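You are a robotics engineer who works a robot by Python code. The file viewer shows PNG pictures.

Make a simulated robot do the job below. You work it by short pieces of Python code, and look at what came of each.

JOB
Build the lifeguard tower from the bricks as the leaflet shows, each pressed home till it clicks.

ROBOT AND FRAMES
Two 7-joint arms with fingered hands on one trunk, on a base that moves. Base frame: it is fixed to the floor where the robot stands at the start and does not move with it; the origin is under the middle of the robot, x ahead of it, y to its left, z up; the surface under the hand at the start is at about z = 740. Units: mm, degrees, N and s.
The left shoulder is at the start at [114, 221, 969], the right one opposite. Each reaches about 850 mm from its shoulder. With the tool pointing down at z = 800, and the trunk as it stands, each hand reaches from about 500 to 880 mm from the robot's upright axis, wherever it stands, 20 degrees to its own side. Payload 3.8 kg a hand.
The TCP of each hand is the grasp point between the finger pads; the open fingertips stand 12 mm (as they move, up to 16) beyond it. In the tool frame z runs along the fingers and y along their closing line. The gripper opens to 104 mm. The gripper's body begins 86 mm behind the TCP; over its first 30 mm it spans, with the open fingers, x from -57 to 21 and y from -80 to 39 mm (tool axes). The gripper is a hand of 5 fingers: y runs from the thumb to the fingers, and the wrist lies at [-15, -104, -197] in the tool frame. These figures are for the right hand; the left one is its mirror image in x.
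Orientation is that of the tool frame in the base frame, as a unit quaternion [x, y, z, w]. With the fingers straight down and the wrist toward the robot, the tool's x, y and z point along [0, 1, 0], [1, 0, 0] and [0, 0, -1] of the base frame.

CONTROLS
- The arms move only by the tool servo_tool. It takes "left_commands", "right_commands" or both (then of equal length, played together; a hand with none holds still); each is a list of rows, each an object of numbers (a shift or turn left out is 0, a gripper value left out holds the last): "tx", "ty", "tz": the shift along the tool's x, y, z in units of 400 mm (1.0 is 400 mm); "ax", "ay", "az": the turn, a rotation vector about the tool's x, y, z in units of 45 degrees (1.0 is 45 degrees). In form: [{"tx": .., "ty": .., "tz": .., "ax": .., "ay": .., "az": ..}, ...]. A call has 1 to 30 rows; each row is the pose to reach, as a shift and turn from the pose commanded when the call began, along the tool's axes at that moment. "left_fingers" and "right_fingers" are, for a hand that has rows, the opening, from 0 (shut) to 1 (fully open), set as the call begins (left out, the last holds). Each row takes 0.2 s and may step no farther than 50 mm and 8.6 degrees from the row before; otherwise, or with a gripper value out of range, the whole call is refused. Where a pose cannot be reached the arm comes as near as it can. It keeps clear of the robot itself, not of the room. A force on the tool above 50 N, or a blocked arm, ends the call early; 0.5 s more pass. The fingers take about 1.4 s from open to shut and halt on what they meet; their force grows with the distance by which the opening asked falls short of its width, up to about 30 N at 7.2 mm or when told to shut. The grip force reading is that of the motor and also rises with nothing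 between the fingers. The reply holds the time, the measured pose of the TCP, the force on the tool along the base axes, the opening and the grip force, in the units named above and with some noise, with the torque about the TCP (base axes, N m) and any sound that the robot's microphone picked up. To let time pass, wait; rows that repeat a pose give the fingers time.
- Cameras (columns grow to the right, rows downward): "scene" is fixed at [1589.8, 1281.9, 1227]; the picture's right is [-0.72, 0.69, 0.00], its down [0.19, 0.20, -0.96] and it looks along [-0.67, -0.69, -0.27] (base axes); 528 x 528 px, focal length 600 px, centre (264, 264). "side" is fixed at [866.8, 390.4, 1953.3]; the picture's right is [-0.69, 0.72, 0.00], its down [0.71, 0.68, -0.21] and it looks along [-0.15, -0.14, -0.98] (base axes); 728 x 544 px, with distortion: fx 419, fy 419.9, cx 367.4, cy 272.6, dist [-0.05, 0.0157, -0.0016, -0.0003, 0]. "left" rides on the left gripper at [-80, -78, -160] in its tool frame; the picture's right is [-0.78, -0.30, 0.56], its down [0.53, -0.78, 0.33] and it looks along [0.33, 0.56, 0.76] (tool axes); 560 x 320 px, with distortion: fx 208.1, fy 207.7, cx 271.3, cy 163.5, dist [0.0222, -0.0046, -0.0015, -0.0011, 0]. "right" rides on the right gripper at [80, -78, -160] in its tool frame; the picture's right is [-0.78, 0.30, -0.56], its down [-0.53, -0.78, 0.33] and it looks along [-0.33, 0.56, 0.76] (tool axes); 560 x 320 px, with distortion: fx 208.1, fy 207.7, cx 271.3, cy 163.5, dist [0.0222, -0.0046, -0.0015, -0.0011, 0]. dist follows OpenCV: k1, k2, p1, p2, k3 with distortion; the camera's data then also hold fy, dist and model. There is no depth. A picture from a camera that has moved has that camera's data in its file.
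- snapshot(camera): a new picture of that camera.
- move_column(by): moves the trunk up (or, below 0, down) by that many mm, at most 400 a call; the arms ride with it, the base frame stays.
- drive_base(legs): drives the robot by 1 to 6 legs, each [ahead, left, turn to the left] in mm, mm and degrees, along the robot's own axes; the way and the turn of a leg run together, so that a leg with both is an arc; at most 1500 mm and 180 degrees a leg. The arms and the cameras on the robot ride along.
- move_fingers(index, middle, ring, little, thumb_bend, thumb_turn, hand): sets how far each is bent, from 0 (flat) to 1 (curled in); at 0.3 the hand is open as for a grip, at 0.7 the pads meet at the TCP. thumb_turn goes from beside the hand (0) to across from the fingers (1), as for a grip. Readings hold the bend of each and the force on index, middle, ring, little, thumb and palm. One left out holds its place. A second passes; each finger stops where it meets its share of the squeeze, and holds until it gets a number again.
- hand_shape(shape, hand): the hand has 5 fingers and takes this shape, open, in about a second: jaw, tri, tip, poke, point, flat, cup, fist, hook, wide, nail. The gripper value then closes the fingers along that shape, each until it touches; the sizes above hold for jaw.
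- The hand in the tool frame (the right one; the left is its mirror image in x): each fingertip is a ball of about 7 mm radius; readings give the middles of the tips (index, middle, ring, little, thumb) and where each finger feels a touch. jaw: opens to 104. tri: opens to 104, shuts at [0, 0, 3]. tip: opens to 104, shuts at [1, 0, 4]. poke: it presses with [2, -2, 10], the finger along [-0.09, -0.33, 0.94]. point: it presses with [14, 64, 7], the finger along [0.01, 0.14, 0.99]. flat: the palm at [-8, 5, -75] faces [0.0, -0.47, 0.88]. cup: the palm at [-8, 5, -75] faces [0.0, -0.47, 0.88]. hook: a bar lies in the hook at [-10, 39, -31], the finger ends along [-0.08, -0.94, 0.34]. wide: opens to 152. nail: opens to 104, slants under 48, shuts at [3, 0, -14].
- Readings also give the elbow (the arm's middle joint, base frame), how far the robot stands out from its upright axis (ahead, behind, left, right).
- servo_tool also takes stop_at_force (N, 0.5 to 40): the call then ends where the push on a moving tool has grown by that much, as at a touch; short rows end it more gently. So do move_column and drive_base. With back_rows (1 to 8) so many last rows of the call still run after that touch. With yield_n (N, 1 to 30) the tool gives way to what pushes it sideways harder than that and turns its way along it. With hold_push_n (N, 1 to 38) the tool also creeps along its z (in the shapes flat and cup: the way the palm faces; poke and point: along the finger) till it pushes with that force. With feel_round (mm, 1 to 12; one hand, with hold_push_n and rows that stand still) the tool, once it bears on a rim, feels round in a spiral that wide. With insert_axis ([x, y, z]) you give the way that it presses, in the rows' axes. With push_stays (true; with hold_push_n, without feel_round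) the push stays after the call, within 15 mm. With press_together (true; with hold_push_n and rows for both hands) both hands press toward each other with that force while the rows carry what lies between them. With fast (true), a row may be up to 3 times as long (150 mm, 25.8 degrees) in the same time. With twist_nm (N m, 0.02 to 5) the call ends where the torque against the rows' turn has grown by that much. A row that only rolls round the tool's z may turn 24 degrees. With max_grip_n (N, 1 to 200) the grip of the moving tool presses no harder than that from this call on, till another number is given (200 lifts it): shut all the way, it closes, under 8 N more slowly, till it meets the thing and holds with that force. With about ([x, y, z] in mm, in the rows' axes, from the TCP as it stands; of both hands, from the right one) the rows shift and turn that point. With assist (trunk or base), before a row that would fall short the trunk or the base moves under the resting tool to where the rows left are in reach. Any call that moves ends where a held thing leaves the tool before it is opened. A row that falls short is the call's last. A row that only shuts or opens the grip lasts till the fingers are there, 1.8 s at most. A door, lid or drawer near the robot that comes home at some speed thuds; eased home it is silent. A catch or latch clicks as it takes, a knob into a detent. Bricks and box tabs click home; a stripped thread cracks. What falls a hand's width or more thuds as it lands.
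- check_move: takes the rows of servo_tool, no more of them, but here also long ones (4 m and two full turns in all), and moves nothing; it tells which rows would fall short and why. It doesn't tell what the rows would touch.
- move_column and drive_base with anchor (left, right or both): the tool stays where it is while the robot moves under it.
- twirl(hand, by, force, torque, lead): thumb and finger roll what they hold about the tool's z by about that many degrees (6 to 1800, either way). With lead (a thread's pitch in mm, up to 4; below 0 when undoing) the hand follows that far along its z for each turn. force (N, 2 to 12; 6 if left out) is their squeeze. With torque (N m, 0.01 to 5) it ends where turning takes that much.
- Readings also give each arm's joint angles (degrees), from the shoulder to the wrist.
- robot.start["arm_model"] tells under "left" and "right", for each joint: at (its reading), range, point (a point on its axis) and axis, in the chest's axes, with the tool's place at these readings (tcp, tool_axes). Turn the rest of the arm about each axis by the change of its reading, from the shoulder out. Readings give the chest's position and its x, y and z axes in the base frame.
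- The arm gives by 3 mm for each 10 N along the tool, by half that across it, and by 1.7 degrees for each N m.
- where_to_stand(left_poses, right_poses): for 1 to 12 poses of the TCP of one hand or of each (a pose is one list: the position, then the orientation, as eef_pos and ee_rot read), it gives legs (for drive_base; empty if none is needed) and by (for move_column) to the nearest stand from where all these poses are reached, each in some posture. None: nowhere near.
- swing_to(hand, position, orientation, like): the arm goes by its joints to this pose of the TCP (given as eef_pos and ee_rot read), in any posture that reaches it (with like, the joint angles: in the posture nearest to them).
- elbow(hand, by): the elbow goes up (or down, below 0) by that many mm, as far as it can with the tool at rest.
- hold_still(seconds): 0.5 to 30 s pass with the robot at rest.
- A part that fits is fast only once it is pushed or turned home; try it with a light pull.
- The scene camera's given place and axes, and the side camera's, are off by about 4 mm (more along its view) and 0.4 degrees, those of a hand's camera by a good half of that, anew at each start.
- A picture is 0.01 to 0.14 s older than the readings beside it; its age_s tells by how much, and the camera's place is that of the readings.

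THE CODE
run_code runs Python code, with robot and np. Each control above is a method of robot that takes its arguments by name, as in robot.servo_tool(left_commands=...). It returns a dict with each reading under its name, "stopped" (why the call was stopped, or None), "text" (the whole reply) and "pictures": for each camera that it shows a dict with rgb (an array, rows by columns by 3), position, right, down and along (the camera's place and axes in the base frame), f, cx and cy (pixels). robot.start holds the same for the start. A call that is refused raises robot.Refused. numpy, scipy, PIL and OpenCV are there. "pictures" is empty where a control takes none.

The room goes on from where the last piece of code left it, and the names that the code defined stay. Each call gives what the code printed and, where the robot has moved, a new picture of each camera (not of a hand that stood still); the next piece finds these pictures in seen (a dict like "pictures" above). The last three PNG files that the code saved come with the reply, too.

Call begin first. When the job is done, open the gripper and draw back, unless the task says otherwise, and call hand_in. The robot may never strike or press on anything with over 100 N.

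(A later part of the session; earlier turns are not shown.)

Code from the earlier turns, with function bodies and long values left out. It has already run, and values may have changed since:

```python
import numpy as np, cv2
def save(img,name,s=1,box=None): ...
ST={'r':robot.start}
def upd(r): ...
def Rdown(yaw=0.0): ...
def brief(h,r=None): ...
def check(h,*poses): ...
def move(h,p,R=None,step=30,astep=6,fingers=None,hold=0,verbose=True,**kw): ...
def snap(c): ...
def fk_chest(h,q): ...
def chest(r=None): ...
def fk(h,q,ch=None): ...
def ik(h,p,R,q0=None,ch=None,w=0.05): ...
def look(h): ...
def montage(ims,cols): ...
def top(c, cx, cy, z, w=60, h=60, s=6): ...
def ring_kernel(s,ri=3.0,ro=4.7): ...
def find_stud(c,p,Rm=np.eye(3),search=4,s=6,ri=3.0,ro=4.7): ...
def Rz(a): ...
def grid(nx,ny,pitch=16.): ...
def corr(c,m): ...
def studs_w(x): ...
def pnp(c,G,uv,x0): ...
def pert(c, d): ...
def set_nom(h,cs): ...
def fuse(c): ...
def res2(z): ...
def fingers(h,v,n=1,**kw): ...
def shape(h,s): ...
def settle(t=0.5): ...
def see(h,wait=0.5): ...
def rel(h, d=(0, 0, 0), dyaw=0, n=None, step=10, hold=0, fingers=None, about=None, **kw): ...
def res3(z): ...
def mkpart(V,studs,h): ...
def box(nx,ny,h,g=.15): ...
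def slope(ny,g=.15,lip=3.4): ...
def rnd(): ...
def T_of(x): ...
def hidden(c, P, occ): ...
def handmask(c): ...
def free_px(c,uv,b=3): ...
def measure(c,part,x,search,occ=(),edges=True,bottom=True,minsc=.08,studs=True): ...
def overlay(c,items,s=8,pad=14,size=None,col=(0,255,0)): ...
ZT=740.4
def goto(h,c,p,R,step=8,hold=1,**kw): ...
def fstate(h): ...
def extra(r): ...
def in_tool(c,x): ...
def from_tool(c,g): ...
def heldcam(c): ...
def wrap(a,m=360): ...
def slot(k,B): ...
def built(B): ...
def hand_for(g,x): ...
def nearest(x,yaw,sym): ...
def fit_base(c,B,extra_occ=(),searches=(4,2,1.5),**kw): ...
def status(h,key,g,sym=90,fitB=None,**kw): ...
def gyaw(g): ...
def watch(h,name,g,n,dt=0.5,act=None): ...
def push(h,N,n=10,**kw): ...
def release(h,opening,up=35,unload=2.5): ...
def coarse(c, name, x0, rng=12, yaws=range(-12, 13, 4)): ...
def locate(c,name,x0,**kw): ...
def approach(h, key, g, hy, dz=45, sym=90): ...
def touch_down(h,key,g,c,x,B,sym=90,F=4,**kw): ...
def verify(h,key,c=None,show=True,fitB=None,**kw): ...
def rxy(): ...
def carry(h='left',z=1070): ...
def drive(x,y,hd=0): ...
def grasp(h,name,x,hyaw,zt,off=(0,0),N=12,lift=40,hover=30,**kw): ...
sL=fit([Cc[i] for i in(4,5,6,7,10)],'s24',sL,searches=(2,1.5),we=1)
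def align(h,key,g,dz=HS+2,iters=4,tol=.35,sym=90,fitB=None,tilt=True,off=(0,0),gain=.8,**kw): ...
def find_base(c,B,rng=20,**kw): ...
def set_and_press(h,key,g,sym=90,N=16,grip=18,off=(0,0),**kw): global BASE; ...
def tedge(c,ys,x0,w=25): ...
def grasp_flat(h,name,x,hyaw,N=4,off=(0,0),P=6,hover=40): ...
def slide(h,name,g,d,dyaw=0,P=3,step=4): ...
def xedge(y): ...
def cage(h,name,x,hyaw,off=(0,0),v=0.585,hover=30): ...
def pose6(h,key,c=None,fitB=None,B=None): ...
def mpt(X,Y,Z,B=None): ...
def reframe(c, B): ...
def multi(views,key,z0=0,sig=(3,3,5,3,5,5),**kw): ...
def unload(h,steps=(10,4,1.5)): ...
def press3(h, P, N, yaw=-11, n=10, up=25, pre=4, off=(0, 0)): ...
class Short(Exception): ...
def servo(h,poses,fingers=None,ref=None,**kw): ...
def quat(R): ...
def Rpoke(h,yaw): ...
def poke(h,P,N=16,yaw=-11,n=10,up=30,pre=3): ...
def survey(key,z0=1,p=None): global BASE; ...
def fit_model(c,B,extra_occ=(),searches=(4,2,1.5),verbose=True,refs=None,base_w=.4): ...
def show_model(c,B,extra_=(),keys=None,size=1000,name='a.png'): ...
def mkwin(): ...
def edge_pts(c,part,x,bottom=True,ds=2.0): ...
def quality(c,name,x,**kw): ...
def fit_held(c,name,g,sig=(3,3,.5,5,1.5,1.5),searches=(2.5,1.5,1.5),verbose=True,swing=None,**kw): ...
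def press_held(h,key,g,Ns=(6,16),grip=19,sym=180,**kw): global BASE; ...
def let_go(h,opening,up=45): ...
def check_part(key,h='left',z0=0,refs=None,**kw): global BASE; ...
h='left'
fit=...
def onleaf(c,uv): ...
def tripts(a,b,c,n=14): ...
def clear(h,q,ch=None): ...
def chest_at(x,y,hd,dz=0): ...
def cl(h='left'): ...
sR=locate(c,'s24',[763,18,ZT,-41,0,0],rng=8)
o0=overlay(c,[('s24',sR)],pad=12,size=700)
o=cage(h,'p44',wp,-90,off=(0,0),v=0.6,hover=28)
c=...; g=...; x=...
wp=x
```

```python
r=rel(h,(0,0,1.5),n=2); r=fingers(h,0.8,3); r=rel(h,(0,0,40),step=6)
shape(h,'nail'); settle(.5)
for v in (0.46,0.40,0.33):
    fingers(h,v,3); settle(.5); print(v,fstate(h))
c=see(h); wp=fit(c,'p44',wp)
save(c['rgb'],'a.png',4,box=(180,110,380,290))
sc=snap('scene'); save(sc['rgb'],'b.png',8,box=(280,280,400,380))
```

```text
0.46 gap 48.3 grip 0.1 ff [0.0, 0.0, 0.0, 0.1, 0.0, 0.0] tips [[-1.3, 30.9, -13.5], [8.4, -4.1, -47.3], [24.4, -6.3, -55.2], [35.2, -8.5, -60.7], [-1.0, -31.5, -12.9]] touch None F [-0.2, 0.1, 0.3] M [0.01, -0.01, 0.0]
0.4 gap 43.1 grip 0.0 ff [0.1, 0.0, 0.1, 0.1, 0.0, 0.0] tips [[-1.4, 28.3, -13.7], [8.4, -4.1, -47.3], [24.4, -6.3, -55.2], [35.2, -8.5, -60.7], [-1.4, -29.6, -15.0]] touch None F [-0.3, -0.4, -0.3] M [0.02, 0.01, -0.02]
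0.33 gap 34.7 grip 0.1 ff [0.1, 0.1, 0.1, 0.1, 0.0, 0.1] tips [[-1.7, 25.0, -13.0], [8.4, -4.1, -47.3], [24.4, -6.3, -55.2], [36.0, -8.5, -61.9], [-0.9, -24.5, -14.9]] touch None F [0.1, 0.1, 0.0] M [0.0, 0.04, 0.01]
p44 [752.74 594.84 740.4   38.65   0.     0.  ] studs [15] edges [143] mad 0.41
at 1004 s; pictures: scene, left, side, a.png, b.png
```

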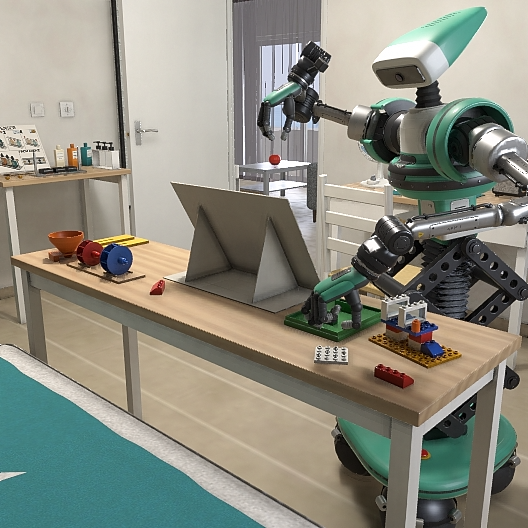

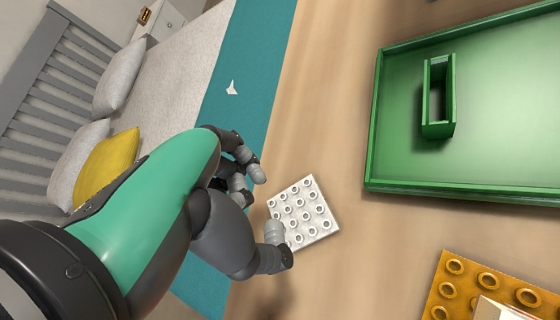

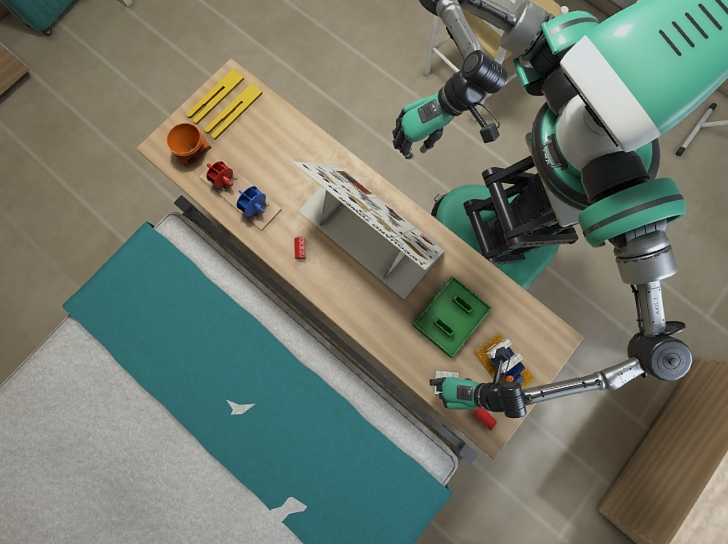

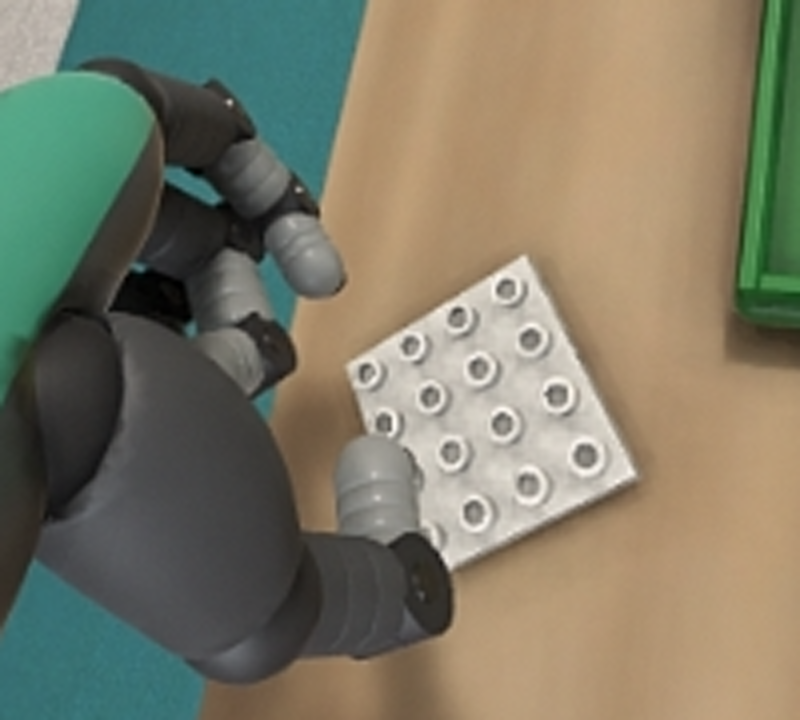

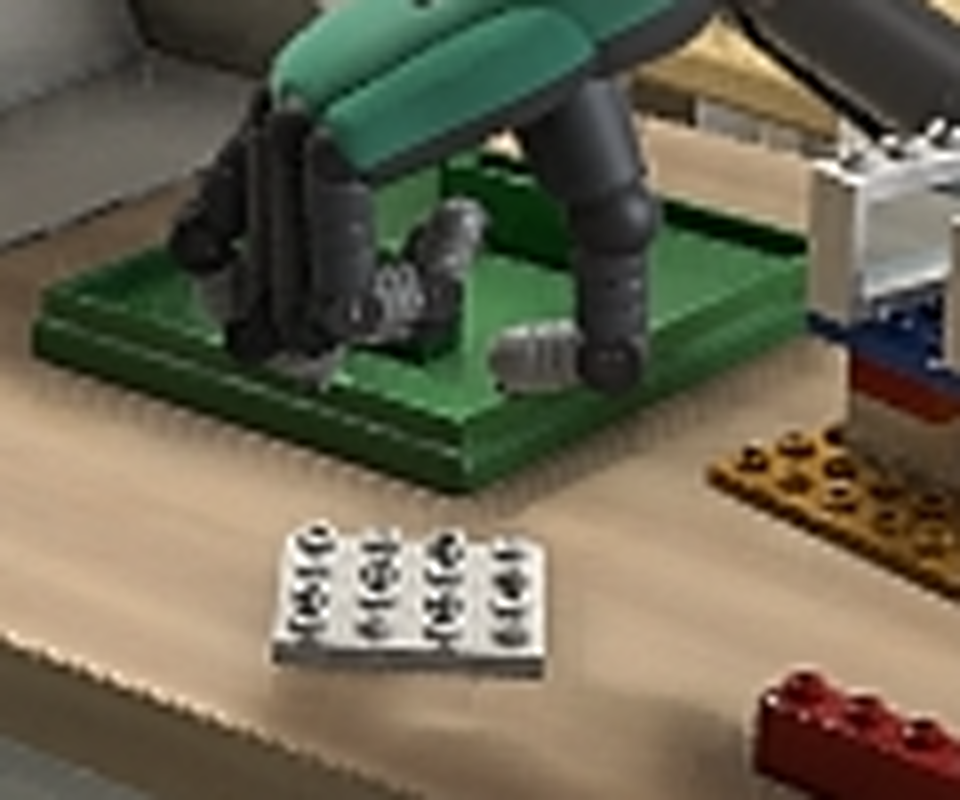

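```python
ims=[]
for v in (0.52,0.58,0.63,0.70):
    fingers(h,v,3); settle(.5); print(v,fstate(h)[:170])
    sc=snap('scene'); ims.append(cv2.resize(sc['rgb'][280:360,290:390],None,fx=6,fy=6,interpolation=cv2.INTER_CUBIC))
save(np.vstack([np.hstack(ims[:2]),np.hstack(ims[2:])]),'a.png')
```

```text
0.52 gap 54.0 grip 0.1 ff [0.0, 0.1, 0.1, 0.0, 0.0, 0.0] tips [[0.0, 33.7, -10.0], [8.4, -4.1, -47.3], [24.4, -6.3, -55.2], [36.0, -8.5, -61.9], [0.1, -34.8, -9.2]] touch None
0.58 gap 60.3 grip 0.1 ff [0.0, 0.0, 0.0, 0.0, 0.0, 0.1] tips [[-0.4, 37.1, -5.2], [8.4, -4.1, -47.3], [24.4, -6.3, -55.2], [36.0, -8.5, -61.9], [0.0, -38.4, -5.8]] touch None
0.63 gap 65.2 grip 0.1 ff [0.1, 0.1, 0.0, 0.0, 0.0, 0.0] tips [[0.1, 40.1, -0.2], [8.4, -4.1, -47.3], [24.4, -6.3, -55.2], [36.0, -8.5, -61.9], [0.6, -40.9, -1.8]] touch None 
0.7 gap 73.3 grip 0.1 ff [0.0, 0.0, 0.0, 0.0, 0.0, 0.0] tips [[-0.2, 43.1, 3.8], [8.4, -4.1, -47.3], [24.4, -6.3, -55.2], [36.0, -8.5, -61.9], [0.0, -45.0, 2.9]] touch None F
at 1010 s; pictures: scene, left, side, a.png
```

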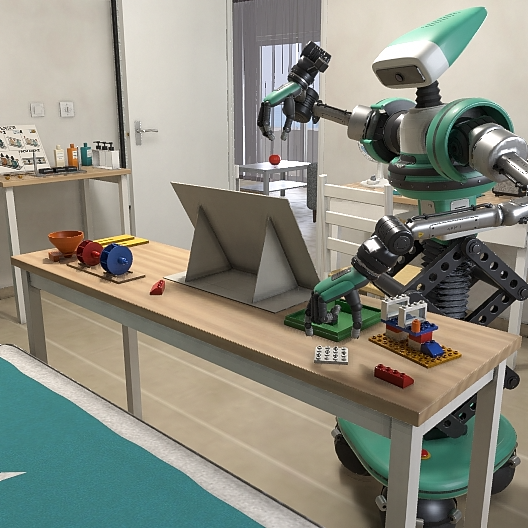

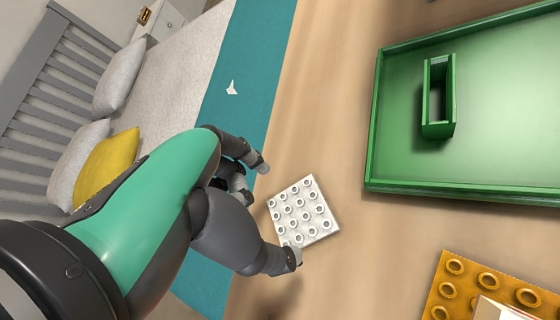

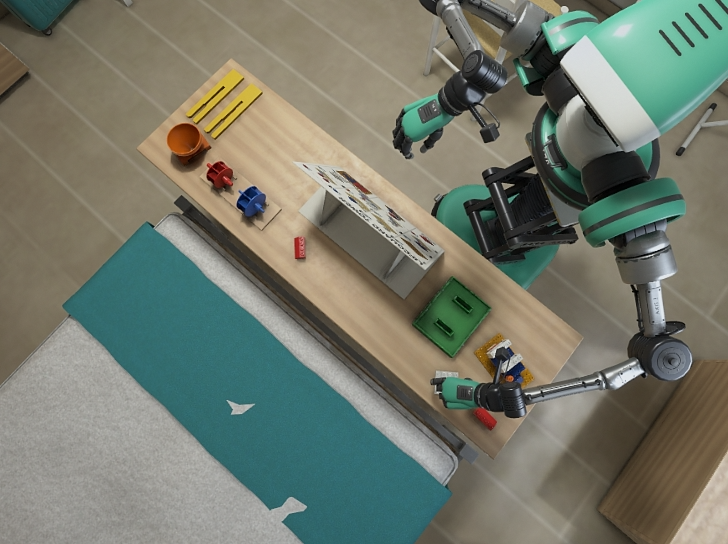

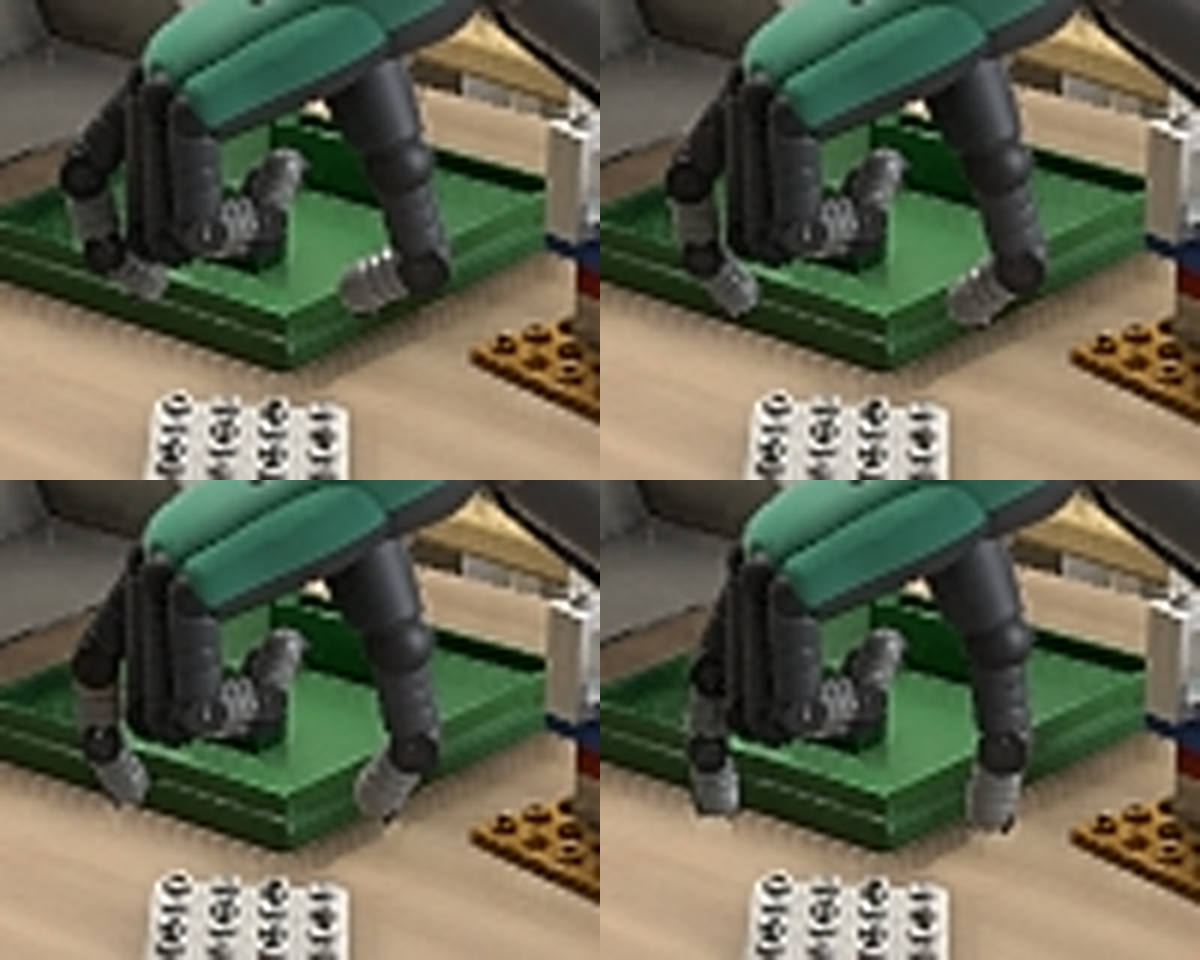

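```python
def tgt(x,dz): return np.r_[x[:2],x[2]+dz],Rdown(x[3]-90)
fingers(h,0.72,2)
move(h,*tgt(wp,26),step=8,hold=1,verbose=False,stop_at_force=4)
c=see(h); wp=fit(c,'p44',wp); goto(h,c,*tgt(wp,16),step=5,stop_at_force=4)
r=rel(h,(0,0,-8),step=.7,stop_at_force=2.5); print(brief(h)[:110])
fingers(h,0.62,3,max_grip_n=3); print(fstate(h)); push(h,4,8); print(fstate(h))
r=fingers(h,0.0,3,max_grip_n=5,hold_push_n=4); settle(.6); print(brief(h)); print(fstate(h),extra(r))
c=see(h); x=fit(heldcam(c),'p44',wp,sig=(50,50,1,50,3,3)); g=in_tool(c,x); print(g[0]); save(overlay(c,[('p44',x)],pad=20,size=900),'a.png')
```

```text
p44 [752.44 593.82 740.4   38.73   0.     0.  ] studs [15] edges [85] mad 0.16
left p=[752.8 594.6 751.2] yaw=-51.4 z=[0.003, -0.001, -1.0] F=[0.3, -0.9, 0.9] gap=75.3 grip=0.1 stop=stopped
gap 64.3 grip 0.1 ff [0.0, 0.0, 0.1, 0.0, 0.1, 0.0] tips [[0.2, 39.1, -1.4], [8.4, -4.1, -47.3], [24.4, -6.3, -55.2], [36.0, -8.5, -61.9], [1.0, -40.1, -2.1]] touch None F [-0.5, -0.3, 0.4] M [0.01, -0.02, -0.01]
push 4 left p=[752.1 595.5 745.6] yaw=-51.4 z=[0.001, 0.004, -1.0] F=[-0.9, 0.0, 4.1] gap=64.4 grip=0.0 stop=None | 
gap 64.4 grip 0.0 ff [0.4, 0.0, 0.0, 0.0, 3.6, 0.0] tips [[-0.3, 39.0, -1.8], [8.4, -4.1, -47.3], [24.4, -6.3, -55.2], [36.0, -8.5, -61.9], [0.2, -40.3, -3.2]] touch [[-3.2, 40.6, 7.3], None, None, None, [3.8, -40.8, 7.3]] F [-0.9, 0.0, 4.1] M [0.12, 0.05, -0.01]
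left p=[753.4 595.1 746.1] yaw=-51.4 z=[0.0, 0.0, -1.0] F=[2.2, -0.7, 0.5] gap=17.8 grip=0.0 stop=None
gap 17.8 grip 0.0 ff [0.1, 0.1, 0.0, 0.0, 0.1, 0.1] tips [[-2.9, 12.7, -12.8], [8.4, -4.1, -47.3], [24.4, -6.3, -55.2], [36.0, -8.5, -61.9], [-2.0, -19.1, -15.2]] touch None F [2.2, -0.7, 0.5] M [0.0, 0.05, -0.03] 
p44 [752.96 593.44 738.31  38.07  10.27  -1.24] studs [3] edges [99] mad 0.79
[-1.34  0.9   7.04]
at 1022 s; pictures: scene, left, side, a.png
```

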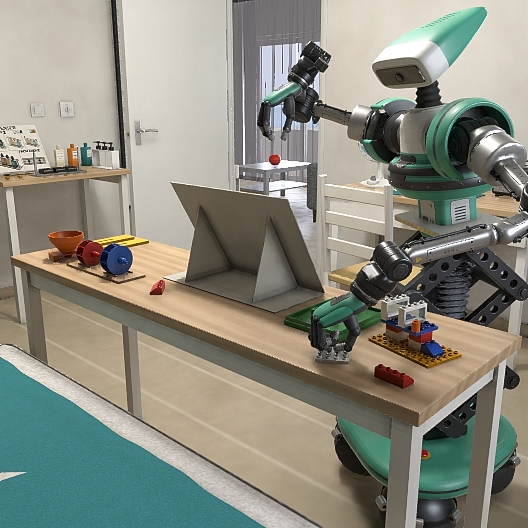

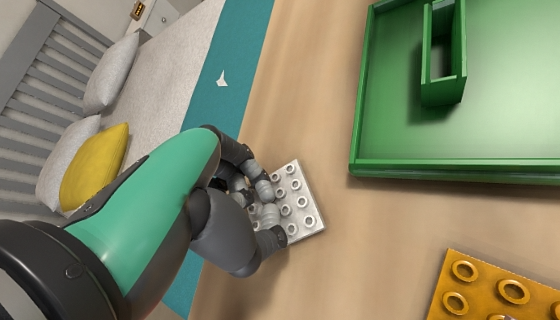

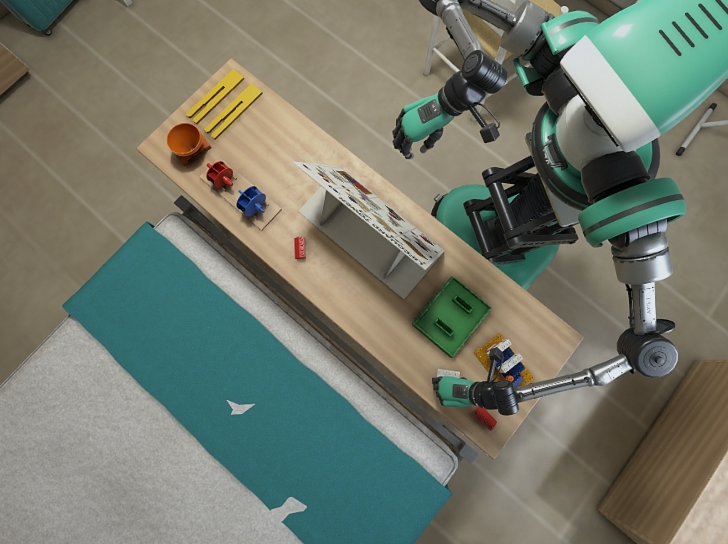

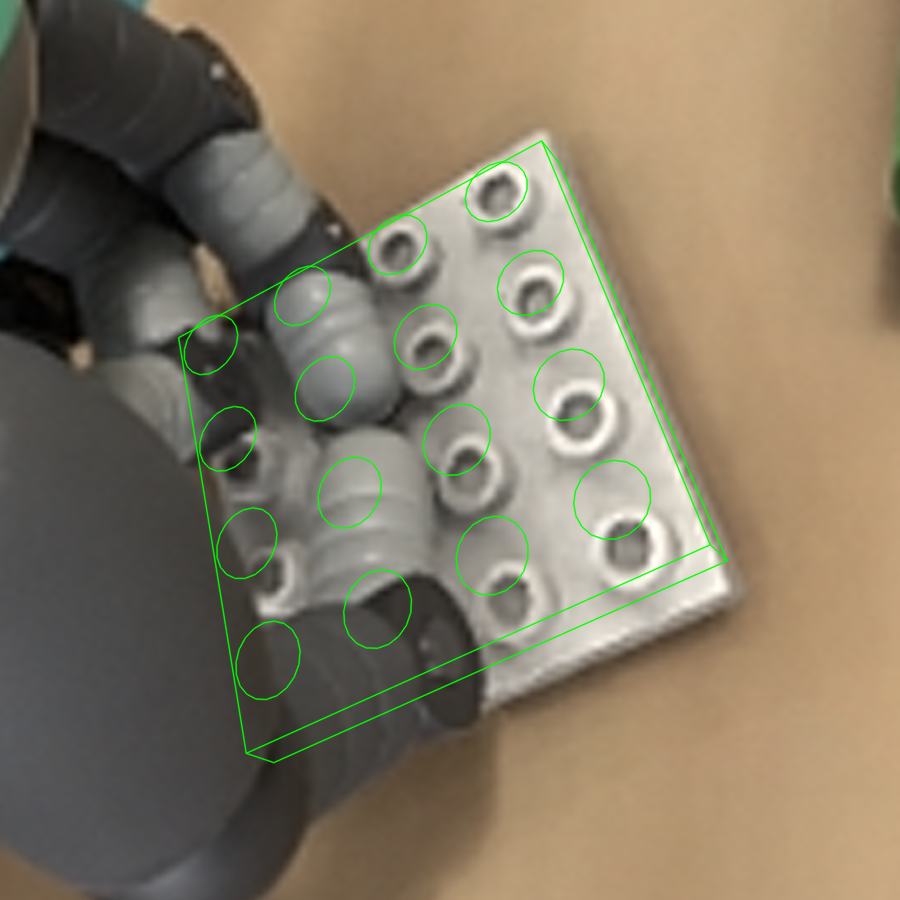

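```python
r=rel(h,(0,0,50),step=5,stop_at_force=4); shape(h,'tip'); settle(.5); print(brief(h))
c=see(h); wp=locate(c,'p44',wp,rng=6); save(overlay(c,[('p44',wp)],pad=20,size=700),'a.png')
q0=np.array(ST['r'][h+'_joint angles']); print(cl())
for st in [tuple(rxy()),(100,560,-30),(110,520,-45),(80,600,-40)]:
    ch=chest_at(*st); print(st)
    for P,yw in [((747,735,757),-92.5),((747,735,850),-92.5),((798,806,748),-41),((765,470,757),-40),((604,650,840),-11)]:
        q,e=ik(h,np.array(P,float),Rdown(yw),q0,ch); print('   ',P,np.round(q),round(e,1),np.round(fk(h,q,ch)[2][3]))
print(check(h,([747,735,830],Rdown(-92.5)),([747,735,757],Rdown(-92.5)),([798,806,790],Rdown(-41)),([798,806,745],Rdown(-41))))
```

```text
left p=[753.1 595.6 793.6] yaw=-51.4 z=[0.0, 0.0, -1.0] F=[0.5, -0.2, 0.6] gap=97.3 grip=0.0 stop=None
p44 [748.23 594.35 740.4   35.66  -0.     0.  ] studs [16] edges [153] mad 0.33
[ -8.  74.   7.  96.  87. -47. -24.] {'upper': 449, 'fore': 351, 'hand': 331, 'cam': 266} elbow [ 415.  844. 1044.]
(np.float64(107.5), np.float64(434.7), np.float64(-30.2))
    (747, 735, 757) [ 18.  64.   1.  55. 100. -87. -97.] 0.0 [ 443.  806. 1005.]
    (747, 735, 850) [-26.  93.  16.  65. 139. -76. -98.] 0.0 [ 448.  836. 1133.]
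    (798, 806, 748) [ -1.  66.  14.  59.  99. -57. -58.] 0.0 [ 411.  833. 1012.]
    (765, 470, 757) [ 22.  49. -14.  95.  49. -58.   4.] 0.0 [439. 756. 943.]
    (604, 650, 840) [-34.  30.  46. 141.  41. -75.  19.] 0.0 [222. 822. 939.]
(100, 560, -30)
    (747, 735, 757) [ 25.  58.  -8.  69.  94. -80. -80.] 0.0 [445. 906. 983.]
    (747, 735, 850) [ 27.  65.  -5.  77.  98. -86. -72.] 0.0 [ 450.  925. 1017.]
    (798, 806, 748) [  5.  67.   1.  76.  88. -48. -33.] 0.0 [ 413.  951. 1010.]
    (765, 470, 757) [ 38.  31. -24.  84.  33. -64.   8.] 0.0 [459. 776. 916.]
    (604, 650, 840) [-15.  49.  14. 141.  27. -84.  47.] 0.0 [331. 950. 947.]
(110, 520, -45)
    (747, 735, 757) [-26.  56.  42.  75. 100. -82. -87.] 0.0 [441. 868. 996.]
    (747, 735, 850) [-25.  56.  56.  83.  97. -94. -78.] 0.0 [ 442.  870. 1000.]
    (798, 806, 748) [-34.  50.  51.  78.  88. -56. -46.] 0.0 [403. 883. 990.]
    (765, 470, 757) [  3.  57.   0. 103.  45. -56.  19.] 0.0 [490. 806. 965.]
    (604, 650, 840) [-66.  37.  61. 144.  48. -61.  42.] 22.5 [ 300.  926. 1059.]
(80, 600, -40)
    (747, 735, 757) [  5.  65.   6.  72. 103. -73. -79.] 0.0 [ 454.  930. 1005.]
    (747, 735, 850) [ -3.  72.  19.  80. 106. -79. -71.] 0.0 [ 456.  947. 1042.]
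    (798, 806, 748) [-19.  65.  24.  79.  87. -46. -31.] 0.0 [ 417.  965. 1015.]
    (765, 470, 757) [ 34.  38. -18.  85.  35. -63.  12.] 0.0 [474. 791. 925.]
    (604, 650, 840) [-21.  42.  24. 142.  24. -86.  46.] 0.0 [336. 948. 935.]
every row is in reach
left fingertips at the last pose, as now bent (base frame): [[843.0, 767.0, 744.0], [801.0, 815.0, 793.0], [809.0, 829.0, 801.0], [816.0, 838.0, 808.0], [754.0, 844.0, 744.0]]
at 1030 s; pictures: scene, left, side, a.png
```

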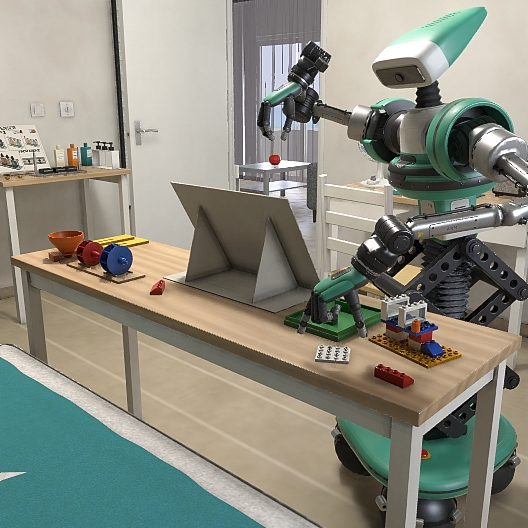

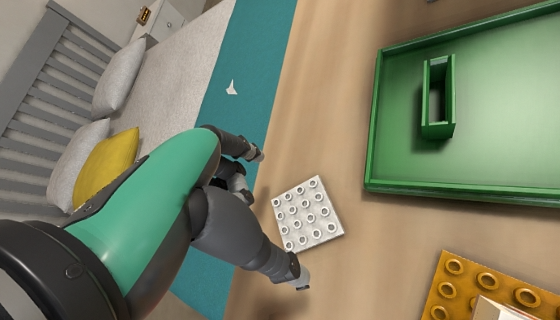

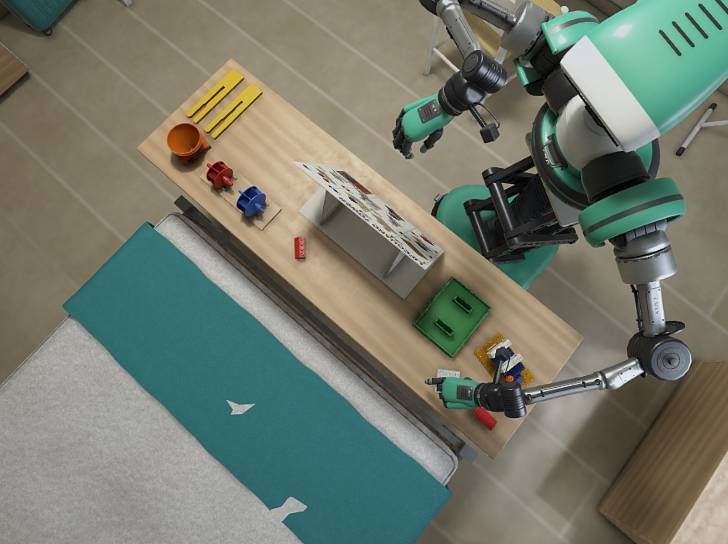

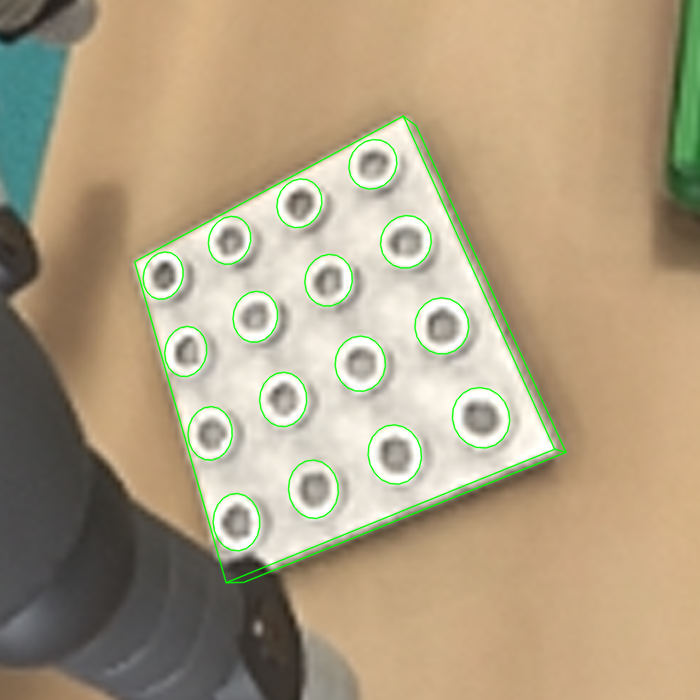

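```python
move(h,[747,700,820],Rdown(-75),step=20,verbose=False,fingers=0.8,stop_at_force=6)
move(h,[749,735,795],Rdown(-92.5),step=15,hold=1,stop_at_force=5); print(cl())
c=see(h); sL=locate(c,'s24',sL,rng=7); save(overlay(c,[('s24',sL)],pad=20,size=700),'b.png')
g=grasp(h,'s24',sL,90,14.5,off=(-3,0),N=12,lift=40,hover=28)
```

```text
left p=[748.5 735.6 796.3] yaw=-92.3 z=[-0.002, -0.004, -1.0] F=[-0.2, -0.3, 0.0] gap=81.5 grip=0.1 stop=None
[ 15.  71.  -1.  59. 108. -86. -94.] {'upper': 448, 'fore': 487, 'hand': 449, 'cam': 478} elbow [ 441.  822. 1036.]
s24 [748.09 734.17 740.39 177.28  -0.     0.  ] studs [4] edges [130] mad 0.31
s24 [747.76 734.62 740.39 177.3   -0.     0.  ] studs [4] edges [126] mad 0.3
 off [-0.   -0.47 -0.19]
gap 57.1 grip 11.9 ff [11.9, 0.0, 0.0, 0.0, 11.9, 0.0] tips [[1.4, 35.3, 4.0], [9.1, -2.1, -59.8], [24.6, -6.1, -64.9], [36.7, -5.9, -70.1], [1.1, -38.0, 2.8]] touch [[0.7, 30.8, 4.5], None, None, None, [0.2, -32.5, 3.4]] F [0.9, -0.4, -0.2] M [0.0, 0.02, -0.01] 
s24 [747.89 734.76 740.35 177.82   0.33   0.53] studs [3] edges [129] mad 0.22
gripped [-2.85 -0.59 14.73]

s24 [748.62 734.75 779.65 177.85   0.15   0.48] studs [3] edges [106] mad 0.28
lifted [-2.69 -0.56 14.8 ] gap 57.1 grip 12.1 ff [11.9, 0.1, 0.0, 0.0, 11.9, 0.0] tips [[1.4, 35.3, 4.0], [9.1, -2.1, -59.8], [24.6, -6.1, -64.9], [36.0, -5.4, -70.0], [1.1, -38.0, 2.8]] touch [[1.2, 31.2, 3.9], None, None, None, [-0.3, -32.1, 3.4]] F [1.0, 0.7, -0.2] M [0.03, 0.03, 0.0]
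at 1049 s; pictures: scene, left, side, b.png, a.png
```

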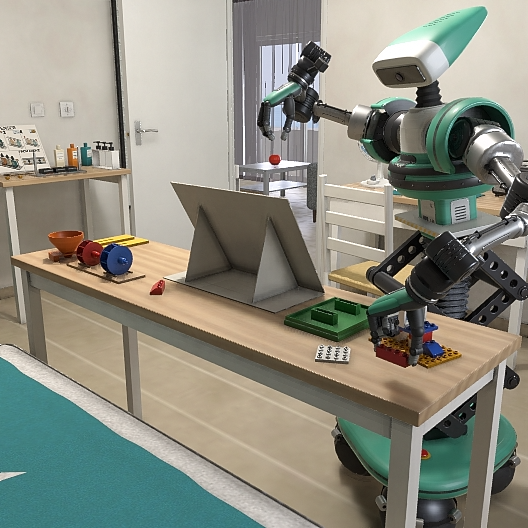

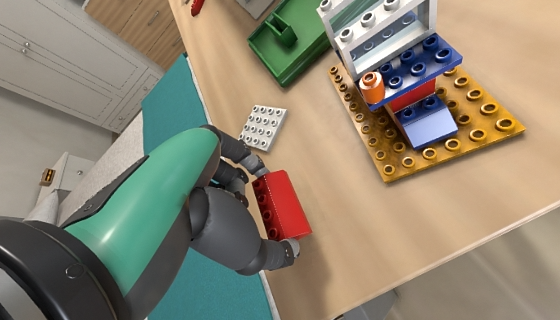

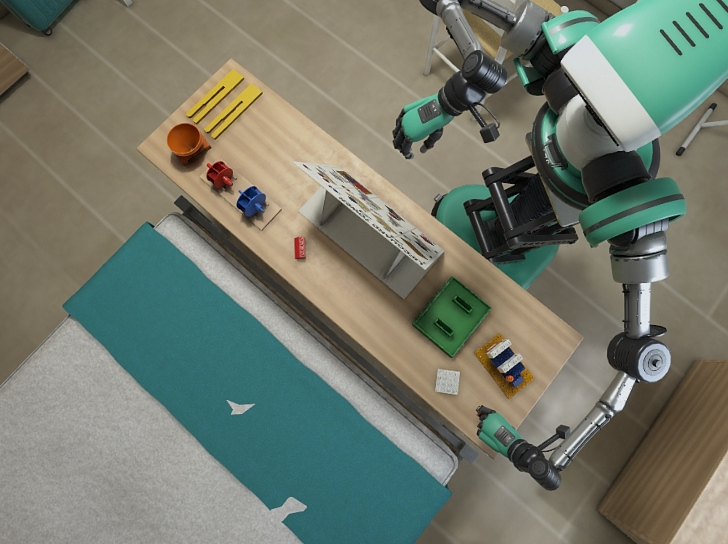

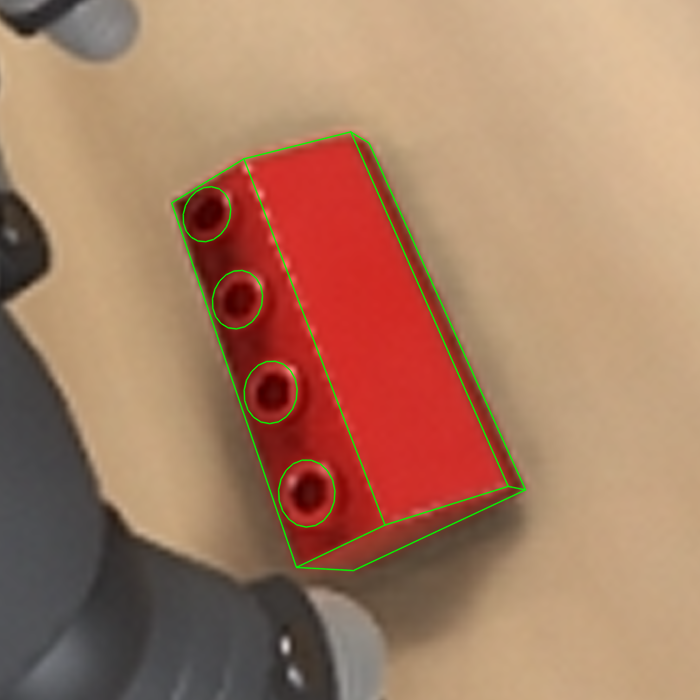

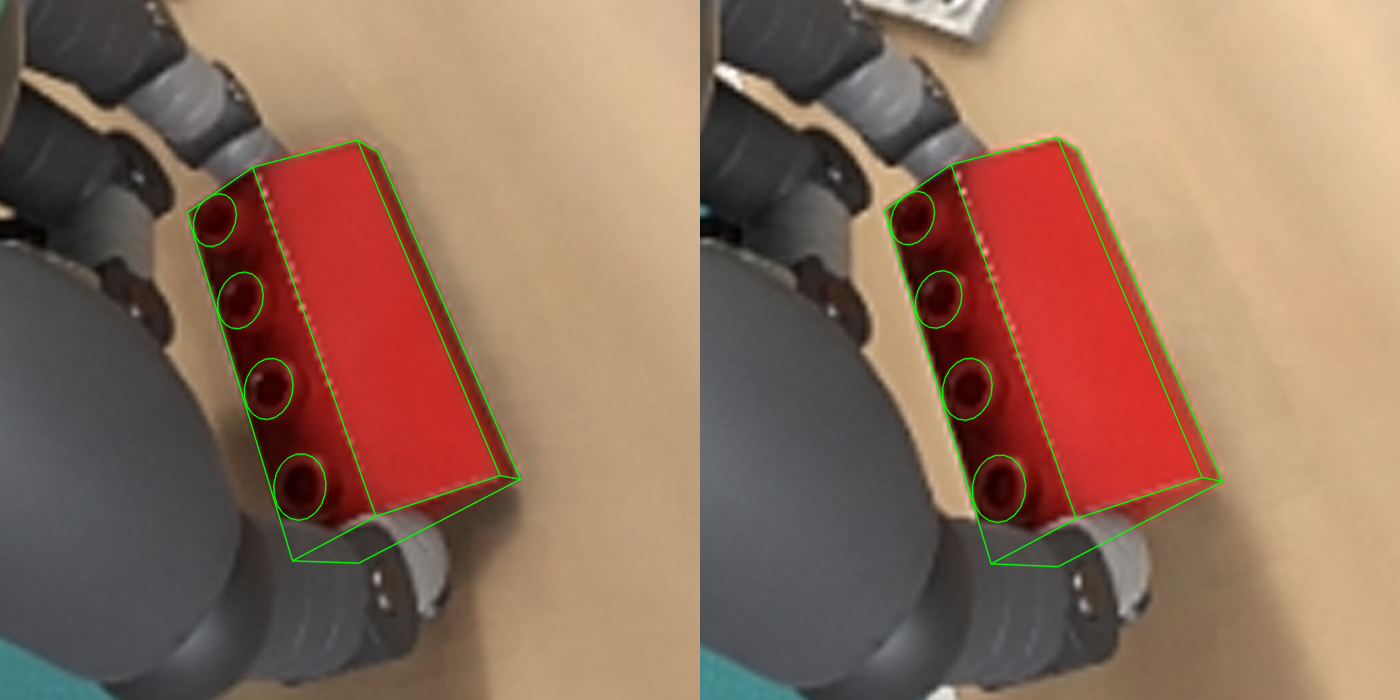

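```python
move(h,[760,660,815],Rdown(-70),step=20,verbose=False,stop_at_force=6)
move(h,[772,470,800],Rdown(-40),step=20,verbose=False,stop_at_force=6)
r=move(h,[772,470,761],Rdown(-40),step=8,hold=1,stop_at_force=4); print(cl())
r=rel(h,(0,0,-9),step=.7,stop_at_force=2.5); print(brief(h)[:110])
if r['stopped']:
    r=fingers(h,0.76,4); print(fstate(h)); rel(h,(0,0,45),step=6,stop_at_force=4)
    c=see(h); sL=locate(c,'s24',[772,468,ZT,230,0,0],rng=7); save(overlay(c,[('s24',sL)],pad=30,size=700),'a.png')
```

```text
left p=[772.8 471.2 761.9] yaw=-39.9 z=[0.004, -0.003, -1.0] F=[-0.1, -0.4, -0.6] gap=57.1 grip=11.6 stop=None
[ 27.  57. -24.  94.  54. -53.   8.] {'upper': 425, 'fore': 225, 'hand': 225, 'cam': 139} elbow [456. 771. 976.]
left p=[771.7 470.2 753.7] yaw=-39.9 z=[0.003, -0.001, -1.0] F=[-0.7, 0.4, 1.3] gap=57.2 grip=11.8 stop=stoppe
gap 80.3 grip 0.0 ff [0.0, 0.0, 0.1, 0.1, 0.1, 0.0] tips [[-0.2, 47.8, 4.1], [9.6, -3.9, -46.9], [25.4, -7.0, -56.1], [36.8, -8.3, -61.2], [-0.5, -47.0, 3.4]] touch None F [0.0, -0.7, -0.4] M [-0.01, 0.04, 0.0]
s24 [769.52 469.31 740.4  229.55   0.     0.  ] studs [4] edges [146] mad 0.17
at 1071 s; pictures: scene, left, side, a.png
```

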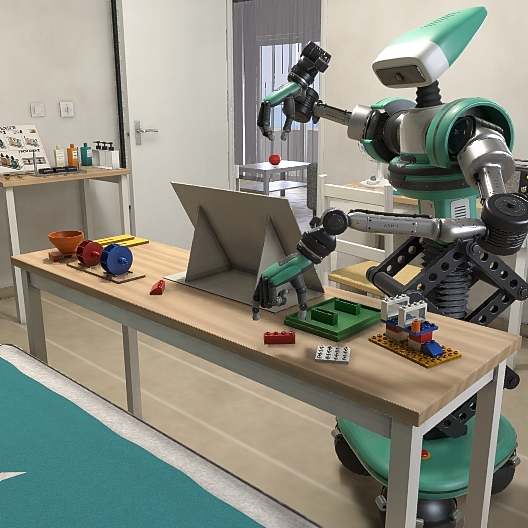

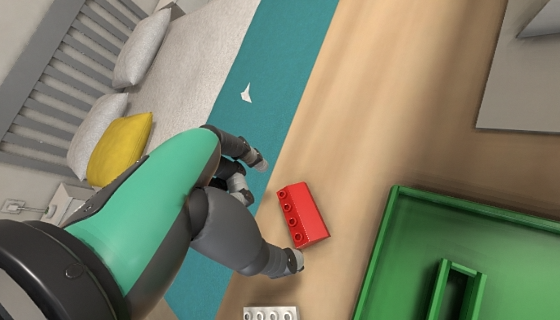

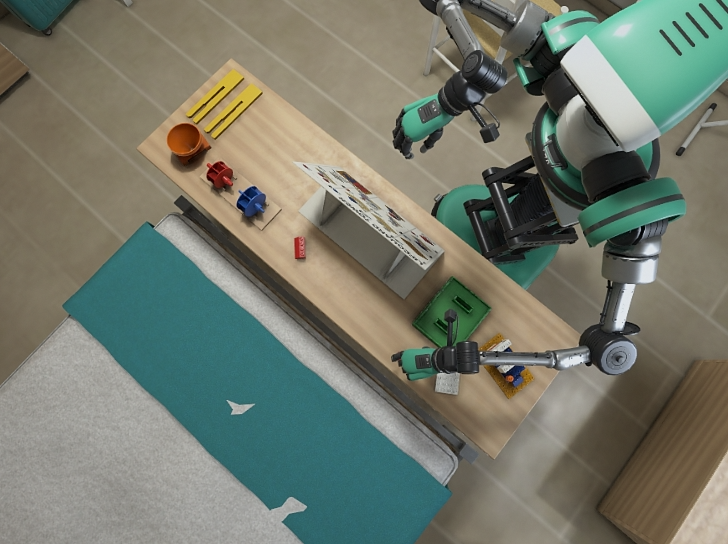

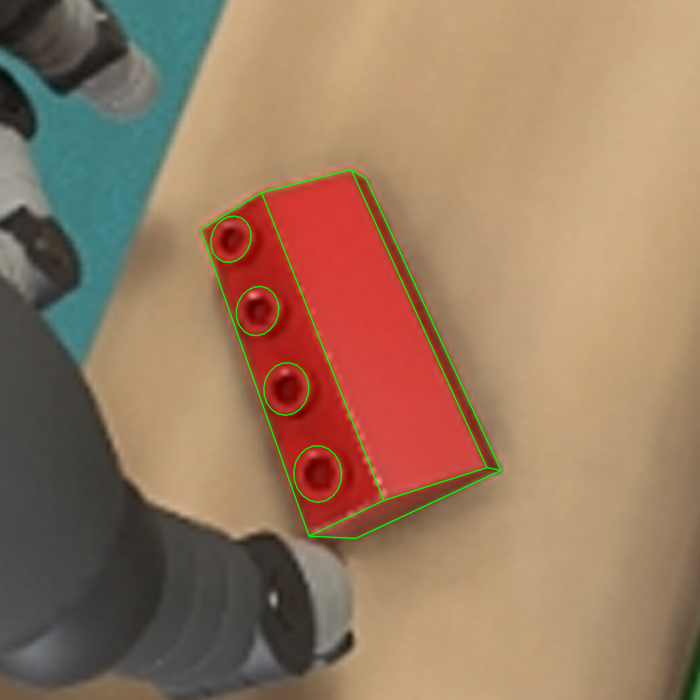

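```python
shape(h,'tri')
move(h,[780,700,830],Rdown(-41),step=20,verbose=False,stop_at_force=6)
move(h,[815,850,810],Rdown(-41),step=20,hold=1,stop_at_force=5); print(cl())
c=see(h); im=top(c,790,790,ZT,70,60,7); save(im,'a.png')
print(tedge(c,[720,740,760,780,800,812],820,12))
```

```text
left p=[816.4 850.5 810. ] yaw=-41.0 z=[-0.004, 0.0, -1.0] F=[-0.1, 0.4, -0.4] gap=97.6 grip=0.0 stop=None
[ 10.  73.   9.  48. 103. -65. -62.] {'upper': 449, 'fore': 520, 'hand': 573, 'cam': 505} elbow [ 435.  831. 1047.]
[(720, np.float64(821.5), 90), (740, np.float64(820.25), 102), (760, np.float64(819.0), 94), (780, np.float64(817.75), 95), (800, np.float64(816.5), 89), (812, np.float64(816.0), 103)]
at 1089 s; pictures: scene, left, side, a.png
```

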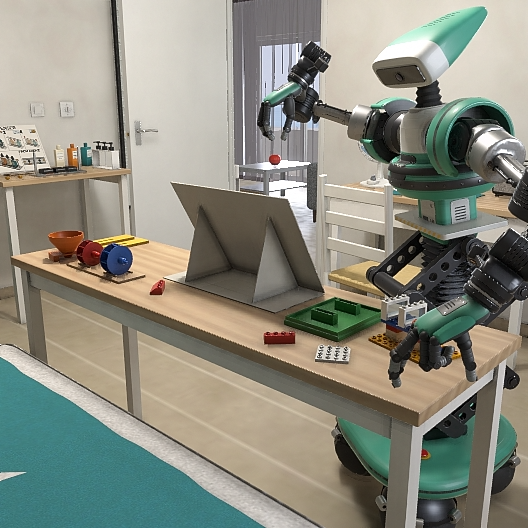

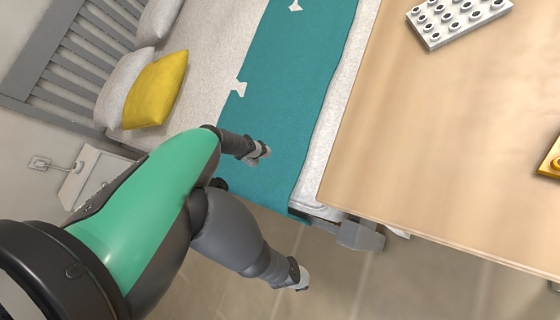

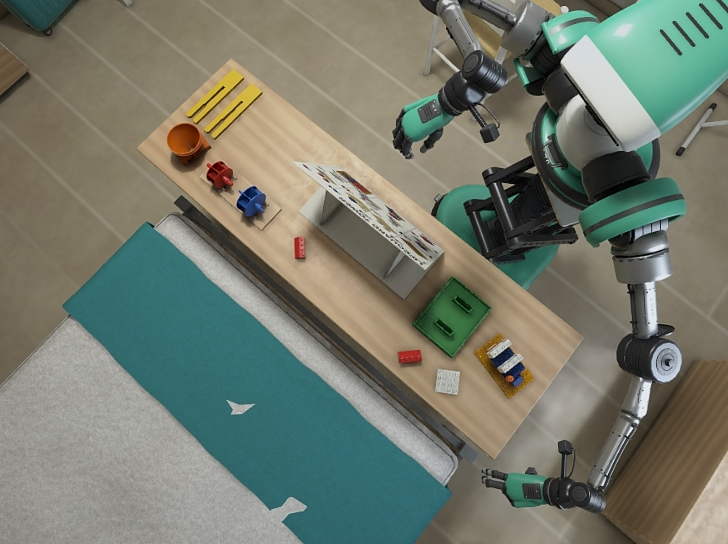

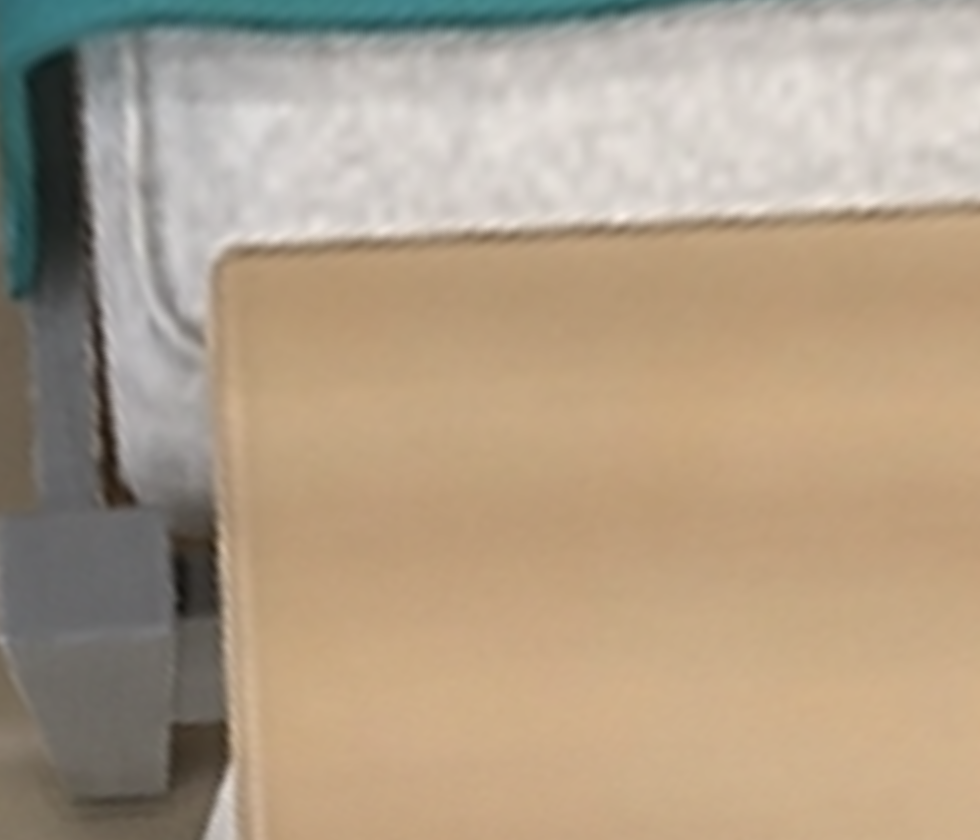

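```python
K=np.array([815.5,828.5]); ud=np.array([np.cos(np.radians(48.6)),np.sin(np.radians(48.6))])
move(h,[760,640,810],Rdown(-50),step=20,verbose=False,stop_at_force=6,fingers=0.82)
o=cage(h,'p44',wp,-90,off=(0,0),v=0.6,hover=30)
c,x,g=o
c,x,g=slide(h,'p44',g,(5,100),(48.6-x[3]),P=2)
if np.hypot(*g[0][:2])<4:
    c,x,g=slide(h,'p44',g,K-76*ud-x[:2],(48.6-x[3]),P=2); print(cl())
save(overlay(c,[('p44',x)],pad=50,size=800),'a.png')
```

```text
p44 [747.67 594.13 740.4   35.81  -0.    -0.  ] studs [15] edges [109] mad 0.28
left p=[748.8 593.6 750.9] yaw=-54.4 z=[0.005, -0.003, -1.0] F=[-0.6, 0.6, 1.2] gap=85.1 grip=0.0 stop=stopped
gap 61.6 grip 1.0 ff [0.7, 0.9, 0.0, 0.0, 1.6, 0.0] tips [[-8.2, 37.8, 3.9], [8.6, 36.8, 4.1], [24.6, -5.9, -58.5], [35.8, -7.9, -64.8], [-0.3, -38.1, 3.2]] touch [[-9.1, 33.0, 7.1], [10.0, 33.2, 7.0], None, None, [-1.4, -35.5, 6.6]] F [0.1, -0.7, 1.1] M [0.0, 0.01, -0.02] 
p44 [747.8  593.92 740.4   35.73   0.    -0.  ] studs [14] edges [66] mad 0.09
caged [-0.47  0.25 12.1 ]
p44 [752.87 691.41 740.4   49.35   0.     0.  ] studs [14] edges [88] mad 0.22
  [-1.4  -0.11 11.46] 61.4 [0.2, -0.1, 2.9] 
p44 [764.52 773.21 740.4   48.16   0.     0.  ] studs [14] edges [81] mad 0.27
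  [-1.41 -0.25 11.49] 61.4 [-0.5, 0.2, 2.8] 
[-22.  66.  27.  75.  99. -51. -50.] {'upper': 451, 'fore': 512, 'hand': 501, 'cam': 432} elbow [ 376.  855. 1022.]
at 1122 s; pictures: scene, left, side, a.png
```

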